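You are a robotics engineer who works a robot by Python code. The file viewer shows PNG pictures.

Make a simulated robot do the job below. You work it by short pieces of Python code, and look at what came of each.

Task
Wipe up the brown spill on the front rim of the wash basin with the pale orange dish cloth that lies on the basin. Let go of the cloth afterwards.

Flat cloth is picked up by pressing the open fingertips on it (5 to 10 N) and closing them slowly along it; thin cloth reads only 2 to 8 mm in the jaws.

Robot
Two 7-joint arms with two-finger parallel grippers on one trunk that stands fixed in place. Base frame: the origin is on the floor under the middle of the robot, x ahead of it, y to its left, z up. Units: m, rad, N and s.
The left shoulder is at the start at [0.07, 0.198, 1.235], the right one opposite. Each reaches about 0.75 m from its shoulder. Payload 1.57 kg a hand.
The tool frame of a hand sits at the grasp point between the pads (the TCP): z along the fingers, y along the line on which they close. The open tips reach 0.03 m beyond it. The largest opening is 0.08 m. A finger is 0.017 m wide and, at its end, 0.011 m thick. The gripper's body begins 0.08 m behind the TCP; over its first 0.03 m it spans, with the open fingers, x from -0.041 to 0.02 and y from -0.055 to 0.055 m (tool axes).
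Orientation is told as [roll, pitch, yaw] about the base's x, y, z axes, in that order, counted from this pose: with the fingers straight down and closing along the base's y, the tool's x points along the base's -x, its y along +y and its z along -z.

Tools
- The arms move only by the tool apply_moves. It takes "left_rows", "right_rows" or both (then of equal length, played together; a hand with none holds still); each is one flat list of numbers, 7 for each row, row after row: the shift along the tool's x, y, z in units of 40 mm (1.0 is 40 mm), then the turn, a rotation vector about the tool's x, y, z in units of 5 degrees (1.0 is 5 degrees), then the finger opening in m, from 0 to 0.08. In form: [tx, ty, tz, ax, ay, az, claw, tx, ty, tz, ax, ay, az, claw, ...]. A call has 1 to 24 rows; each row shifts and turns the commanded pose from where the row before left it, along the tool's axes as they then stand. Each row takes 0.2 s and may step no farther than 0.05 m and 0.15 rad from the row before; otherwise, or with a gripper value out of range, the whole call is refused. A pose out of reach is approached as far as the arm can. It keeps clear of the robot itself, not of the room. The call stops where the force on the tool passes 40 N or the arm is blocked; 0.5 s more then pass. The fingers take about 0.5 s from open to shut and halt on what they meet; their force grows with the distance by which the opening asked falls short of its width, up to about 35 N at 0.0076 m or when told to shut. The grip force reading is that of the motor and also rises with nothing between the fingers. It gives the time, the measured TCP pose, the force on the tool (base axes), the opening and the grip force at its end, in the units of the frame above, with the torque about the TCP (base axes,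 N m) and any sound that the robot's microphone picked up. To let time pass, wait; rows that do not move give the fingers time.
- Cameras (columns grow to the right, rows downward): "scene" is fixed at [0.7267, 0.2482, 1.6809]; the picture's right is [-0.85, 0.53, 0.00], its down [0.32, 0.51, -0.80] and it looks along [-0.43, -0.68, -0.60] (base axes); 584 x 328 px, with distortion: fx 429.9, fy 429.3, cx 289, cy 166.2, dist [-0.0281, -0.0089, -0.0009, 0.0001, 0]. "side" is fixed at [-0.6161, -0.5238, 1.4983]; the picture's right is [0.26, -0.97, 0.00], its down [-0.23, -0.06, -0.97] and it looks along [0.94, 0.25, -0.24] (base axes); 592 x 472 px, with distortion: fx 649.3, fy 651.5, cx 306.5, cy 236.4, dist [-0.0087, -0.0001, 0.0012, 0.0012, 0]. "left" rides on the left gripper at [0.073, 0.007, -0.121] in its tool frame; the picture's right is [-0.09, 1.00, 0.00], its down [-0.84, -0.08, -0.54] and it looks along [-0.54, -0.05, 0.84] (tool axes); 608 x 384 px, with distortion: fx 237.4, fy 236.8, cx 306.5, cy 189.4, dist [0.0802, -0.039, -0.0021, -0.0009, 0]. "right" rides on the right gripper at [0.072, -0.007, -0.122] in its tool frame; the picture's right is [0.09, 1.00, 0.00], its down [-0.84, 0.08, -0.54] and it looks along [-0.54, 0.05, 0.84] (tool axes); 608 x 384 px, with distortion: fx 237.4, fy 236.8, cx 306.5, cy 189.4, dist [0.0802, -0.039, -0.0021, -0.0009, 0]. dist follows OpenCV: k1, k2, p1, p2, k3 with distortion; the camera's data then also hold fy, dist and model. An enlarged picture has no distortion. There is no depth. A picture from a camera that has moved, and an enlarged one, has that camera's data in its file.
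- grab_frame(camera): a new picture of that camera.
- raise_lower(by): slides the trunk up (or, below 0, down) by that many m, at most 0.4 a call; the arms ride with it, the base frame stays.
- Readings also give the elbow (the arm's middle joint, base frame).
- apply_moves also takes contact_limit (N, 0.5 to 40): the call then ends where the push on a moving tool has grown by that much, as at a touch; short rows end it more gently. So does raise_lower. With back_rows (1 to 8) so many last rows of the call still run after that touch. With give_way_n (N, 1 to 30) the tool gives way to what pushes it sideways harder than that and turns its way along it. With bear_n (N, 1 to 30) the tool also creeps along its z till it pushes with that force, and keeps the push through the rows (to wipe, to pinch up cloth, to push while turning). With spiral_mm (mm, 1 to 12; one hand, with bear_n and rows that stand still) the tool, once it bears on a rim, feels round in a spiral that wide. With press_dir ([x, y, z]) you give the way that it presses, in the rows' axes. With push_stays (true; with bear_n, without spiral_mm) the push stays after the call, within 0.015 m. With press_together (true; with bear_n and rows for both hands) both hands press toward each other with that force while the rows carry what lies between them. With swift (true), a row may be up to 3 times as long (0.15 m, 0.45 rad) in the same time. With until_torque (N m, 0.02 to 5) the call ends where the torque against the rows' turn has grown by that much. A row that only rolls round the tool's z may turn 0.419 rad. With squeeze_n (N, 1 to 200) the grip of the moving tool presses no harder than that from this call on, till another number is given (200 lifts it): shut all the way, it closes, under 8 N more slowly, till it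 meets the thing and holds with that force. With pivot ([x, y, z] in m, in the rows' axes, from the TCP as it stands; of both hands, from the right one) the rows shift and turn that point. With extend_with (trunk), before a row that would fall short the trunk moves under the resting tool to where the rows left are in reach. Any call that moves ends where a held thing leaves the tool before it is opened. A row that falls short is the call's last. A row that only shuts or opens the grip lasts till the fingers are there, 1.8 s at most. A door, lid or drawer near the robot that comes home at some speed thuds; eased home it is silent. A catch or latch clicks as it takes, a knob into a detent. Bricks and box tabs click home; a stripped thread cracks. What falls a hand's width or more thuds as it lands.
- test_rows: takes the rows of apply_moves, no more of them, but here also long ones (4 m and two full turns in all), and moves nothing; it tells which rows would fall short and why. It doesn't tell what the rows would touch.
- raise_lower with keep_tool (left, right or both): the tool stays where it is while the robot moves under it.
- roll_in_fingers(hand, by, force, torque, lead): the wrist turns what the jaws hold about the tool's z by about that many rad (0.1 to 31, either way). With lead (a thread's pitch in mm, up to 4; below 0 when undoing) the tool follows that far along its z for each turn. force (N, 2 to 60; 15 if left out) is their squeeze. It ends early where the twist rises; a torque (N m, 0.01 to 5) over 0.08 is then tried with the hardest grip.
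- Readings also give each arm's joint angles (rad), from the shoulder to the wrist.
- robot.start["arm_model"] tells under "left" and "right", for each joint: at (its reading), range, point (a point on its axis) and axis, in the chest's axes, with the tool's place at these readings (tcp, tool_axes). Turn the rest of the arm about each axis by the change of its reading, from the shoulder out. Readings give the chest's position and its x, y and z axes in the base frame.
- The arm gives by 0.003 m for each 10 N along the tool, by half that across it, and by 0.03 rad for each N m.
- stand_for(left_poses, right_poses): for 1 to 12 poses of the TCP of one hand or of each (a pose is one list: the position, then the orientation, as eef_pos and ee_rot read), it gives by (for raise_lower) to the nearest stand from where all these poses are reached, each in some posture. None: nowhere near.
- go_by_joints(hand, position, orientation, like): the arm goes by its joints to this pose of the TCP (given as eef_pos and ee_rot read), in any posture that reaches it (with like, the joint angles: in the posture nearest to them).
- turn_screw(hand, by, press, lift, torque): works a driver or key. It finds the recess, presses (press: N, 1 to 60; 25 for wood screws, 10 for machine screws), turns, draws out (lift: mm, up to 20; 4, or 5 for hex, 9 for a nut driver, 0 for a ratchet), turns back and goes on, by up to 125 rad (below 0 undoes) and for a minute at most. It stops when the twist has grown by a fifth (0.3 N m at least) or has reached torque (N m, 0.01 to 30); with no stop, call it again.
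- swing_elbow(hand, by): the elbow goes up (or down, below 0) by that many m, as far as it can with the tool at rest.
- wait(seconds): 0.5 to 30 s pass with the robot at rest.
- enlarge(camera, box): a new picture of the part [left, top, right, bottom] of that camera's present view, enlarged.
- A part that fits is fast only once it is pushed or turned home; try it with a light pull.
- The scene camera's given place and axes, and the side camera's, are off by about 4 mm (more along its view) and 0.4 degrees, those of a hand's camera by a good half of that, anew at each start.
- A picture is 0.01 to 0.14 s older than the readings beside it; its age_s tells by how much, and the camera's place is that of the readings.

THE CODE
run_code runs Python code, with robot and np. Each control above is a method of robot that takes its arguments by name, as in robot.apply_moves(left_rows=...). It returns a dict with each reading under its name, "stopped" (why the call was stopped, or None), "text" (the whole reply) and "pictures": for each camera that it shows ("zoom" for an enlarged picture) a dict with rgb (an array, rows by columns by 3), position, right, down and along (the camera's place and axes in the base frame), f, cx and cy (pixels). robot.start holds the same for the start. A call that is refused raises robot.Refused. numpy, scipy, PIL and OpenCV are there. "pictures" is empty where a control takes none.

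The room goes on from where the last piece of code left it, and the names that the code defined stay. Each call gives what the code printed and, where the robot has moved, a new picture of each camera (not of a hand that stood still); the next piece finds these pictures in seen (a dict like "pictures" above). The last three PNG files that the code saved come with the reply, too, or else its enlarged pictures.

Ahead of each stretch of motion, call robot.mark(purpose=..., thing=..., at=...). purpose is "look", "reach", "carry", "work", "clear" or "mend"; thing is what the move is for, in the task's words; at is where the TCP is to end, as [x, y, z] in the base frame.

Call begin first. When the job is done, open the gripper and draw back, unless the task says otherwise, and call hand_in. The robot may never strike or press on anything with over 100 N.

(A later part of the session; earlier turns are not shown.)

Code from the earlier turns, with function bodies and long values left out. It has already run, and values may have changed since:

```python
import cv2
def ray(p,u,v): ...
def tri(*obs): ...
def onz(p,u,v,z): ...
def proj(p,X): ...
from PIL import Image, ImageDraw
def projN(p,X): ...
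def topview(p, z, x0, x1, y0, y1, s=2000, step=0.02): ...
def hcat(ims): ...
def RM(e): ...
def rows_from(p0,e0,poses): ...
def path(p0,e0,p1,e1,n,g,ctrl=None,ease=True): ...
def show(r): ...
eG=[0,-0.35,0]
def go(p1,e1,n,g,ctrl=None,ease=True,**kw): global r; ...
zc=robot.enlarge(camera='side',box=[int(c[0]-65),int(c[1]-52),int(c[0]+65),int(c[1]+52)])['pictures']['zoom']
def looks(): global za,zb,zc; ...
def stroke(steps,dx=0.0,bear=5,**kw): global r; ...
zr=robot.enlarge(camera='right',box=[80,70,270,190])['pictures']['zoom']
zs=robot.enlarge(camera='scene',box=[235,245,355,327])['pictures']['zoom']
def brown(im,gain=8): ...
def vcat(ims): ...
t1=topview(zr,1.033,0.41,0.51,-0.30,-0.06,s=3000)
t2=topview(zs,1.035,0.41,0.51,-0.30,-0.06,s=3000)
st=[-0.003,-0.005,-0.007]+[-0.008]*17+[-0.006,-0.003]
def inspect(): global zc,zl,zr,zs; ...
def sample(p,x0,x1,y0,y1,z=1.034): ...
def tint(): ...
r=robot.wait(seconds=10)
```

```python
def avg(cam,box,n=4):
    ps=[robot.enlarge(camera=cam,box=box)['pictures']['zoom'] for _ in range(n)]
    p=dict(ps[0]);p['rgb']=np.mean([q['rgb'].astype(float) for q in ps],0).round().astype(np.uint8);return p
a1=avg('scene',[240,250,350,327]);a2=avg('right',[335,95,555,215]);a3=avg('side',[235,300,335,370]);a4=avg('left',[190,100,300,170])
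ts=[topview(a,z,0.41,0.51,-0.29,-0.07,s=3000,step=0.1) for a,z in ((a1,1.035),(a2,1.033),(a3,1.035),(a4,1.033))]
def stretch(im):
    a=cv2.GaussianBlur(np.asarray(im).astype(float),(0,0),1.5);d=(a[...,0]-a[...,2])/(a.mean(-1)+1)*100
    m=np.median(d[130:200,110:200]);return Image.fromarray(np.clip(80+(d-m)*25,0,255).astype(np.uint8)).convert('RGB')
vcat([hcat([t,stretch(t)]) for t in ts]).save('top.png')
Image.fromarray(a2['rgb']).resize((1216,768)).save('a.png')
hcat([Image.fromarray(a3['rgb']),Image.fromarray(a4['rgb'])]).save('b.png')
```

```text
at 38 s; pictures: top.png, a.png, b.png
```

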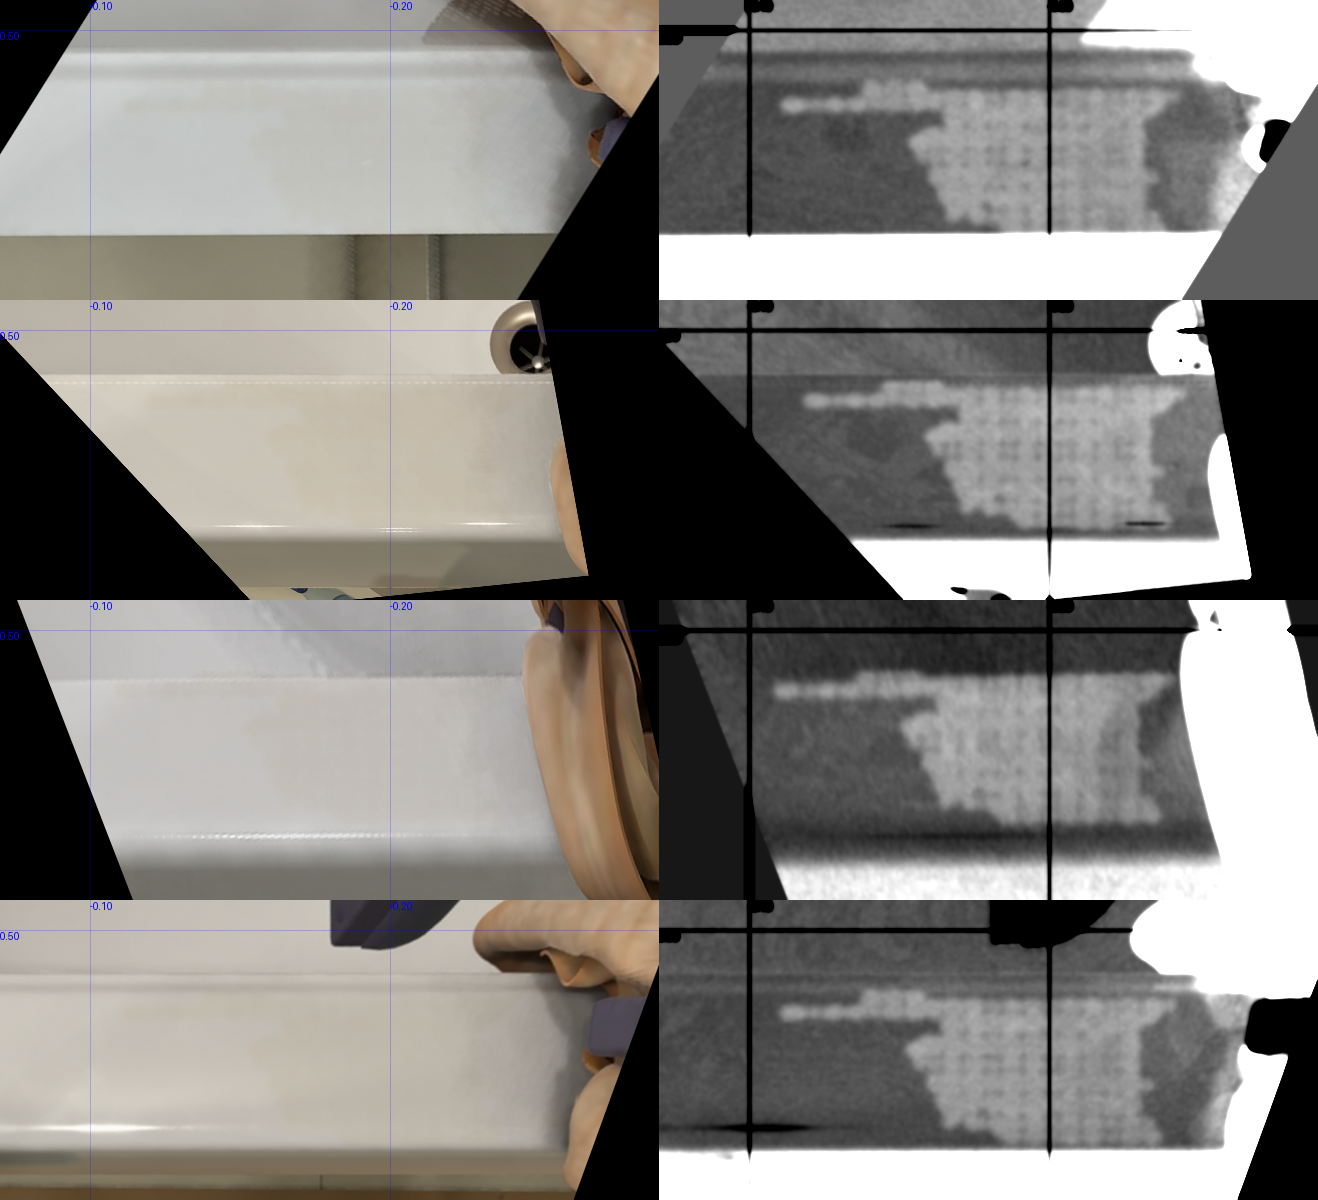

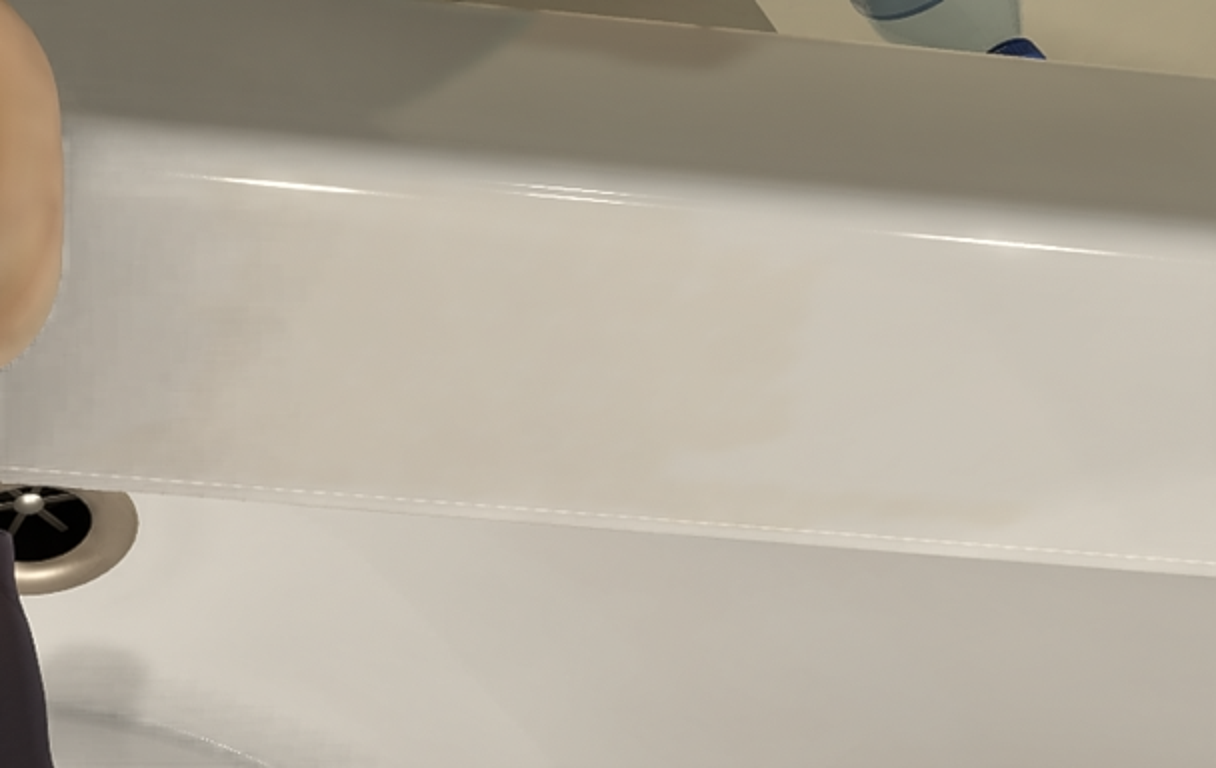

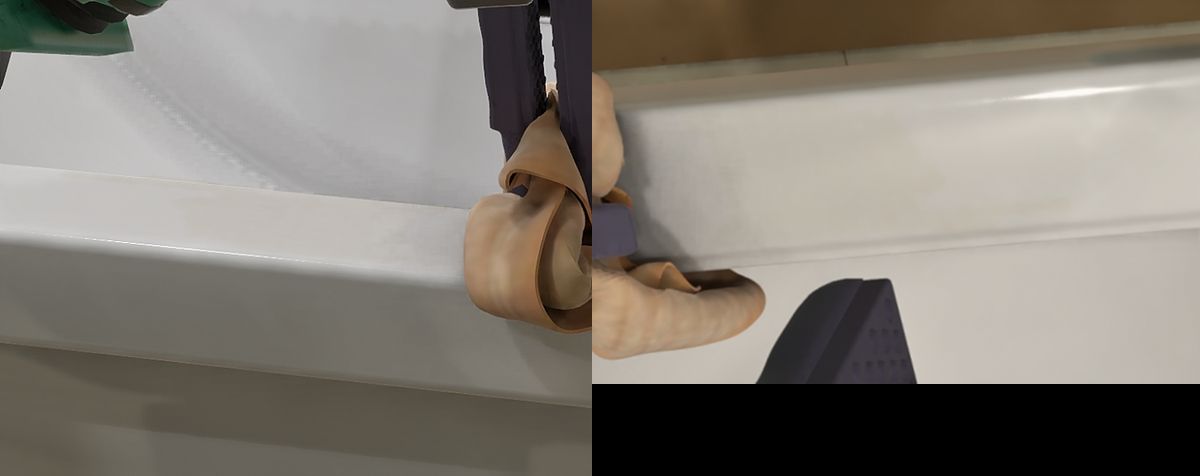

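```python
p0,e0=r['right_eef_pos'],r['right_ee_rot']
T=[0.58,-0.468,1.165];eT=[0,-0.40,0];C=[[0.462,-0.29,1.16],[0.53,-0.42,1.195]]
tt=robot.test_rows(right_rows=rows_from(p0,e0,path(p0,e0,T,eT,12,0.0,C)))['text'];print(tt)
if 'every row' in tt:
    robot.mark(purpose='carry',thing='pale orange dish cloth',at=[0.565,-0.471,1.072])
    go(T,eT,12,0.0,ctrl=C)
    za=robot.enlarge(camera='left',box=[55,100,300,250])['pictures']['zoom']
    zb=robot.enlarge(camera='scene',box=[85,135,265,250])['pictures']['zoom']
    zc=robot.enlarge(camera='side',box=[375,240,515,360])['pictures']['zoom']
```

```text
every row is in reach
{'stopped': None, 't': 40.6, 'right_eef_pos': [0.5794, -0.47, 1.1612], 'right_ee_rot': [0.001, -0.393, 0.002], 'right_wrist_force': [0.1, 0.9, 0.3], 'right_torque': [0.03, -0.02, 0.02], 'right_finger_gap': 0.0067, 'right_grasp_force': 23.0, 'right_elbow': [0.2249, -0.3697, 1.3346], 'right_joint angles': [-0.878, 2.323, 0.696, 0.949, 2.152, -1.199, -0.075], 'chest position': [-0.0045, -0.0017, 1.2355]}
at 41 s; pictures: scene, right, side, 096_zoom.png, 097_zoom.png, 098_zoom.png
```

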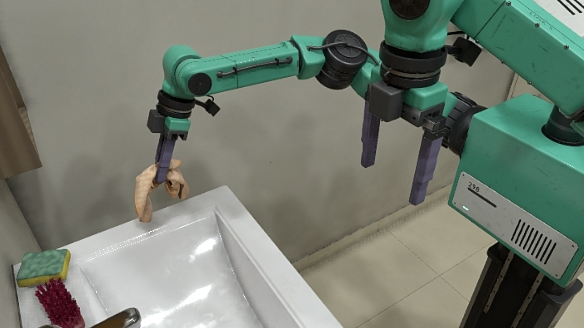

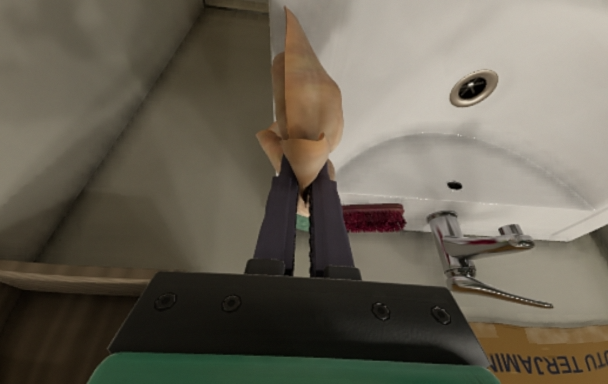

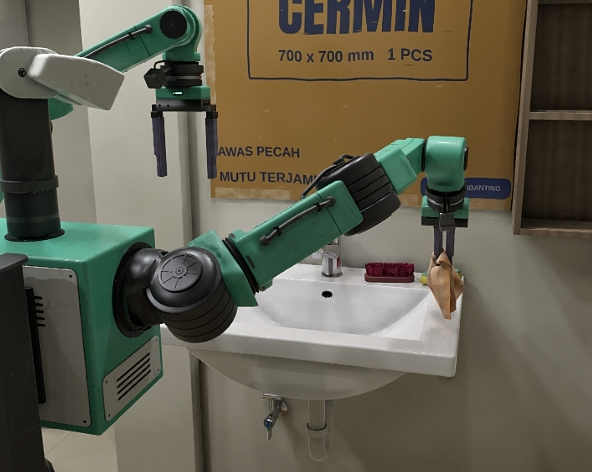

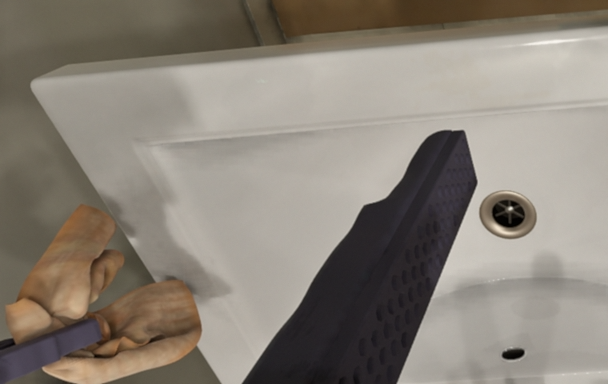

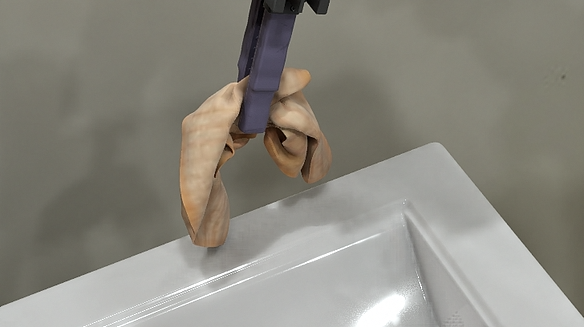

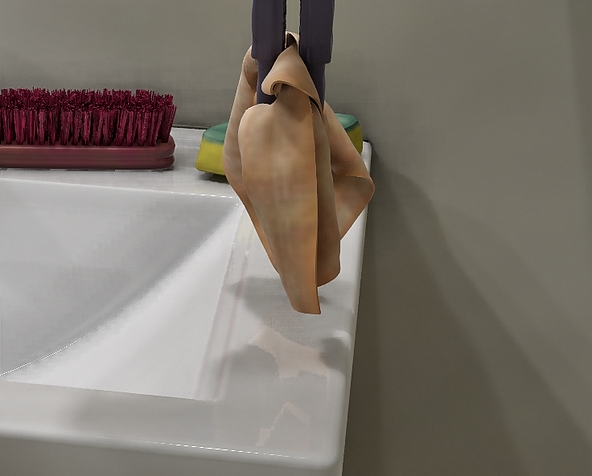

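```python
go([0.562,-0.469,1.078],eG,8,0.0,ctrl=[[0.578,-0.467,1.125]])
za=robot.enlarge(camera='left',box=[55,120,215,250])['pictures']['zoom']
zb=robot.enlarge(camera='scene',box=[100,165,240,245])['pictures']['zoom']
zc=robot.enlarge(camera='side',box=[395,280,495,360])['pictures']['zoom']
```

```text
{'stopped': None, 't': 43.4, 'right_eef_pos': [0.5629, -0.469, 1.0779], 'right_ee_rot': [-0.003, -0.357, 0.002], 'right_wrist_force': [0.5, 0.1, -0.1], 'right_torque': [0.0, 0.0, 0.02], 'right_finger_gap': 0.0067, 'right_grasp_force': 23.1, 'right_elbow': [0.2131, -0.3901, 1.318], 'right_joint angles': [-0.899, 2.21, 0.595, 1.194, 2.072, -1.011, 0.021], 'chest position': [-0.0055, -0.0022, 1.2341]}
at 43 s; pictures: scene, right, side, 101_zoom.png, 102_zoom.png, 103_zoom.png
```

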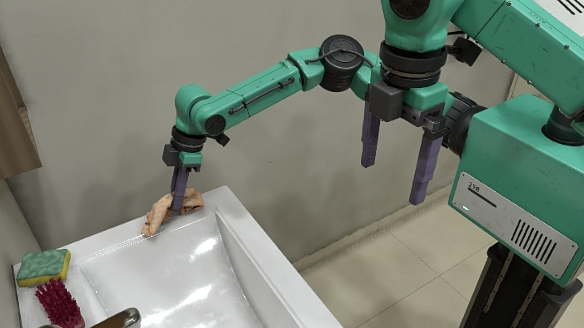

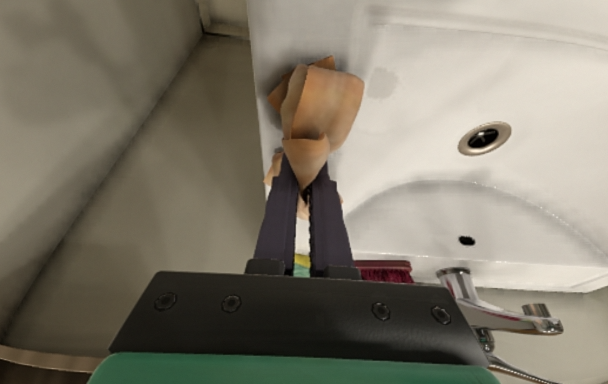

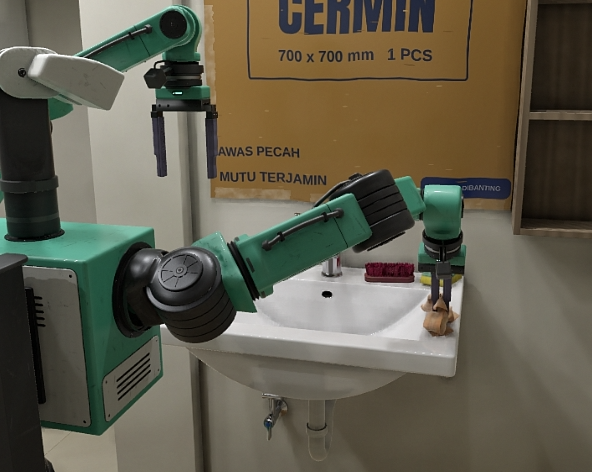

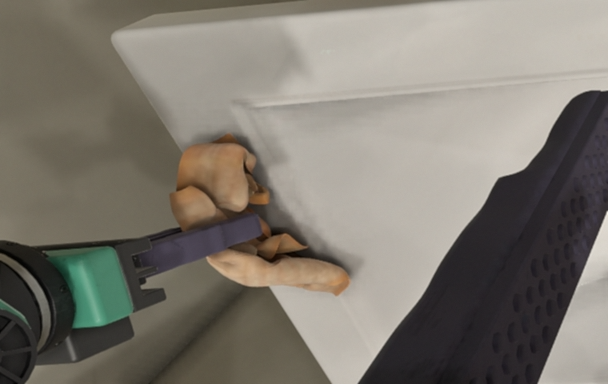

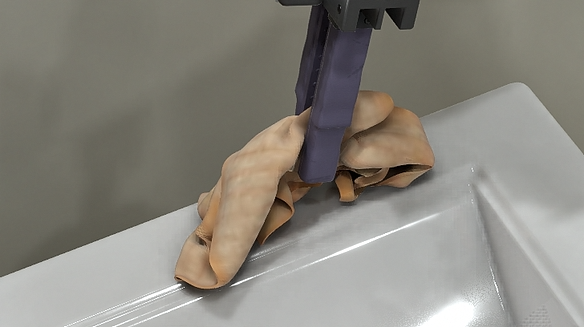

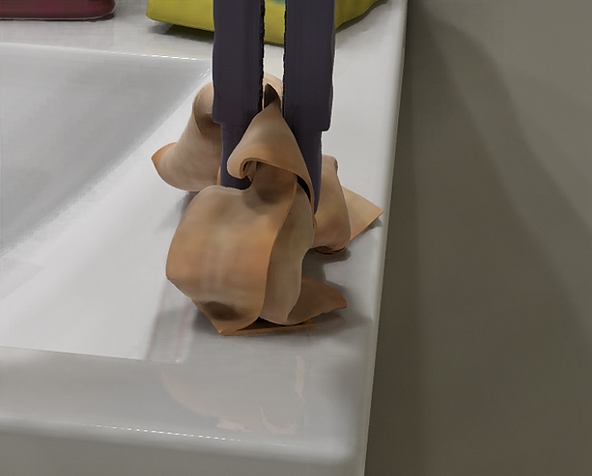

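```python
p0,e0=np.array(r['right_eef_pos']),r['right_ee_rot'];Rg=RM(eG)
q=p0+[0,-0.003,-0.005];E=[0.47,-0.465,1.22]
poses=[(p0+[0,-0.002,-0.003],Rg,0.0),(q,Rg,0.02),(q,Rg,0.04),(q,Rg,0.06),(q+[0,0,0.002],Rg,0.08)]+path(q+[0,0,0.002],eG,E,eG,9,0.08,ctrl=[q-0.11*Rg[:,2]])
robot.mark(purpose='clear',thing='pale orange dish cloth',at=E)
r=robot.apply_moves(right_rows=rows_from(p0,e0,poses));print(r['text'])
print(tint())
za=robot.enlarge(camera='left',box=[55,85,400,270])['pictures']['zoom']
zb=robot.enlarge(camera='scene',box=[90,170,370,327])['pictures']['zoom']
zc=robot.enlarge(camera='side',box=[230,230,490,420])['pictures']['zoom']
```

```text
t: 47.2
left_eef_pos: [0.3845, -0.0479, 1.352]
left_ee_rot: [0.003, -0.003, 0.002]
left_wrist_force: [-0.2, -0.6, 0.2]
left_torque: [0.0, 0.02, -0.01]
left_finger_gap: 0.0798
left_grasp_force: 0.1
left_joint angles: [2.412, -0.026, -1.497, 1.0, 2.314, -2.012, 1.236]
left_elbow: [0.235, 0.1651, 1.4203]
right_eef_pos: [0.4708, -0.4634, 1.2212]
right_ee_rot: [0.004, -0.346, -0.007]
right_wrist_force: [0.4, -0.1, 0.1]
right_torque: [-0.01, 0.03, 0.01]
right_finger_gap: 0.0799
right_grasp_force: 0.1
right_joint angles: [-0.206, 2.023, 0.422, 1.518, 1.967, -1.428, 0.138]
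right_elbow: [0.1174, -0.4187, 1.3488]
right joints allow a turn about the tool's z of: [3.142, -3.142]
trunk travel left (down, up): [-0.808, 0.132]
chest position: [-0.006, -0.0022, 1.2339]
chest axes: [[1.0, 0.0, 0.0041], [0.0, 1.0, 0.0013], [-0.0041, -0.0013, 1.0]]
[np.float64(0.1), np.float64(0.2), np.float64(0.2), np.float64(0.2), np.float64(0.4)]
at 47 s; pictures: scene, right, side, 107_zoom.png, 108_zoom.png, 109_zoom.png
```

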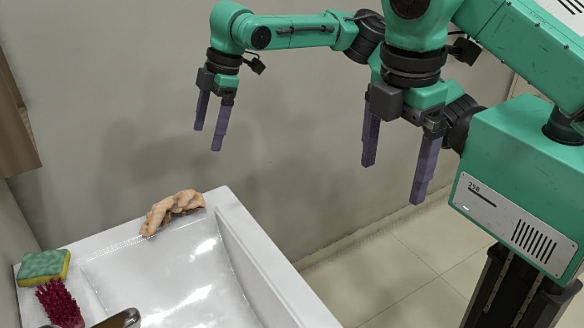

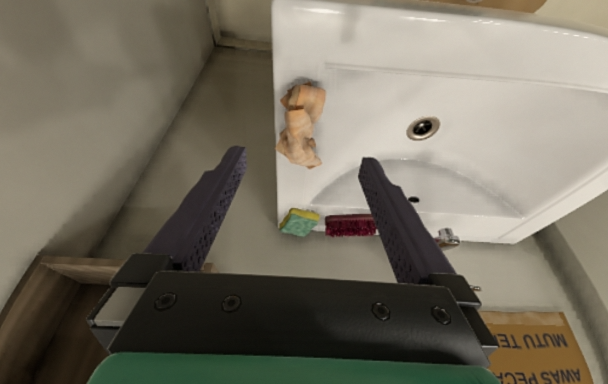

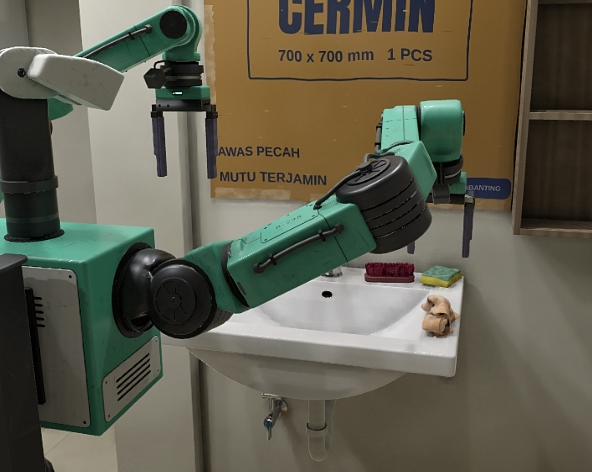

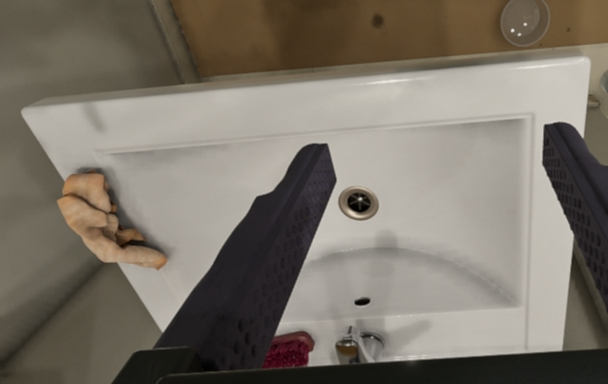

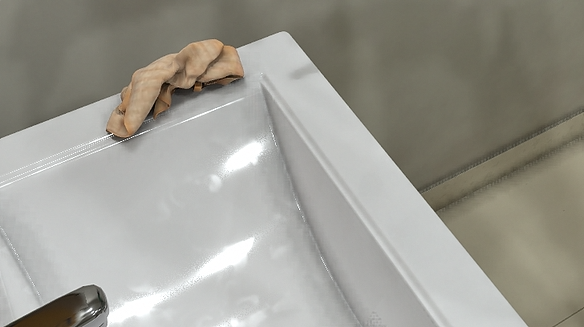

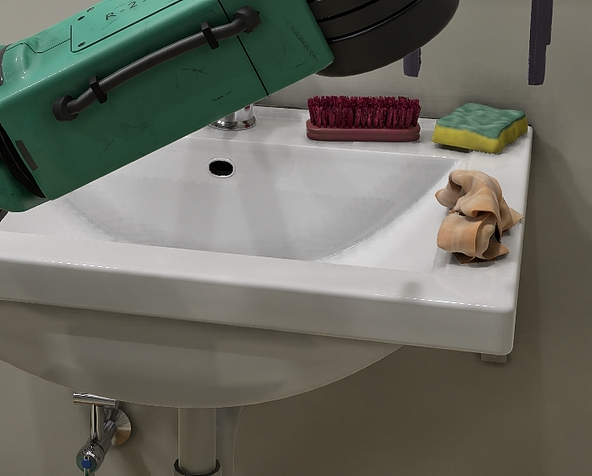

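```python
b1=robot.enlarge(camera='scene',box=[100,165,240,245])['pictures']['zoom']['rgb']
w=robot.wait(seconds=2)
b2=robot.enlarge(camera='scene',box=[100,165,240,245])['pictures']['zoom']['rgb']
for b in (b1,b2):
    m=(b[...,0].astype(int)-b[...,2])>35;print(m.sum(),np.argwhere(m).mean(0))
_=robot.enlarge(camera='right',box=[260,0,560,130])
```

```text
21428 [181.40395744 297.78033414]
21443 [181.40325514 297.80315254]
at 49 s; pictures: scene, side, 111_zoom.png, 113_zoom.png, 114_zoom.png
```

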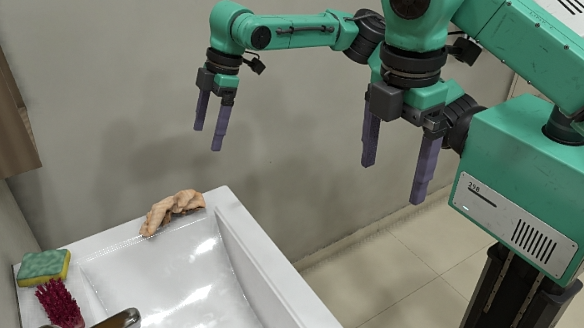

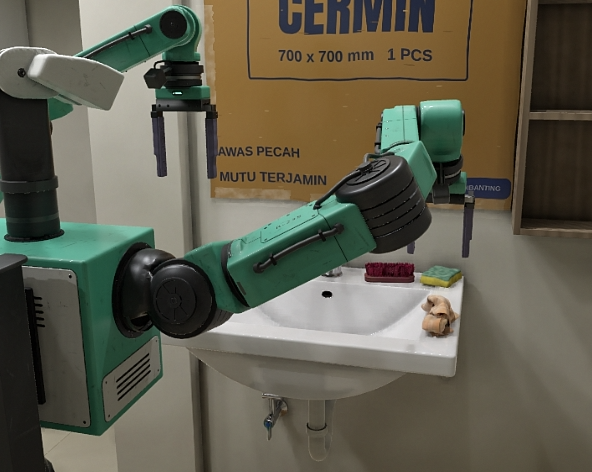

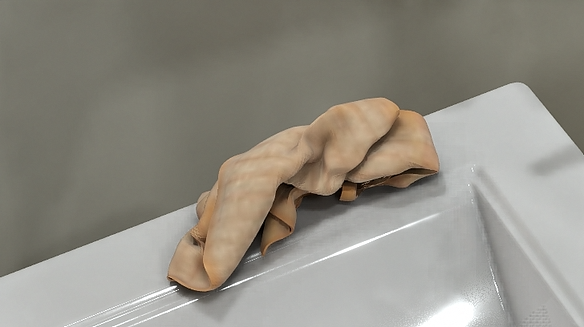

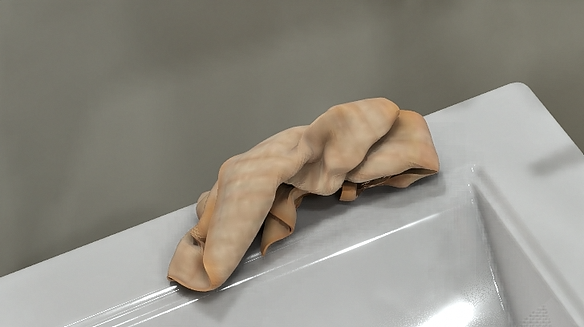

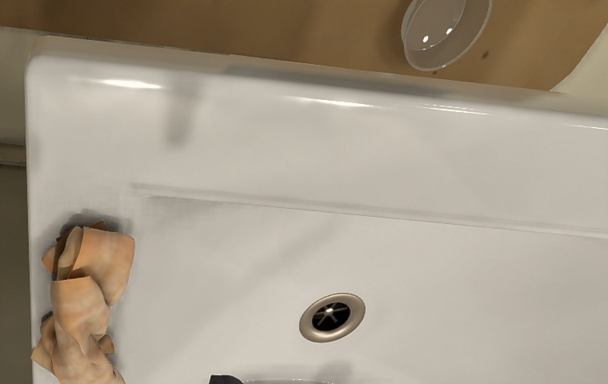

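Request:
hand_in()

```text
Handed in.
```

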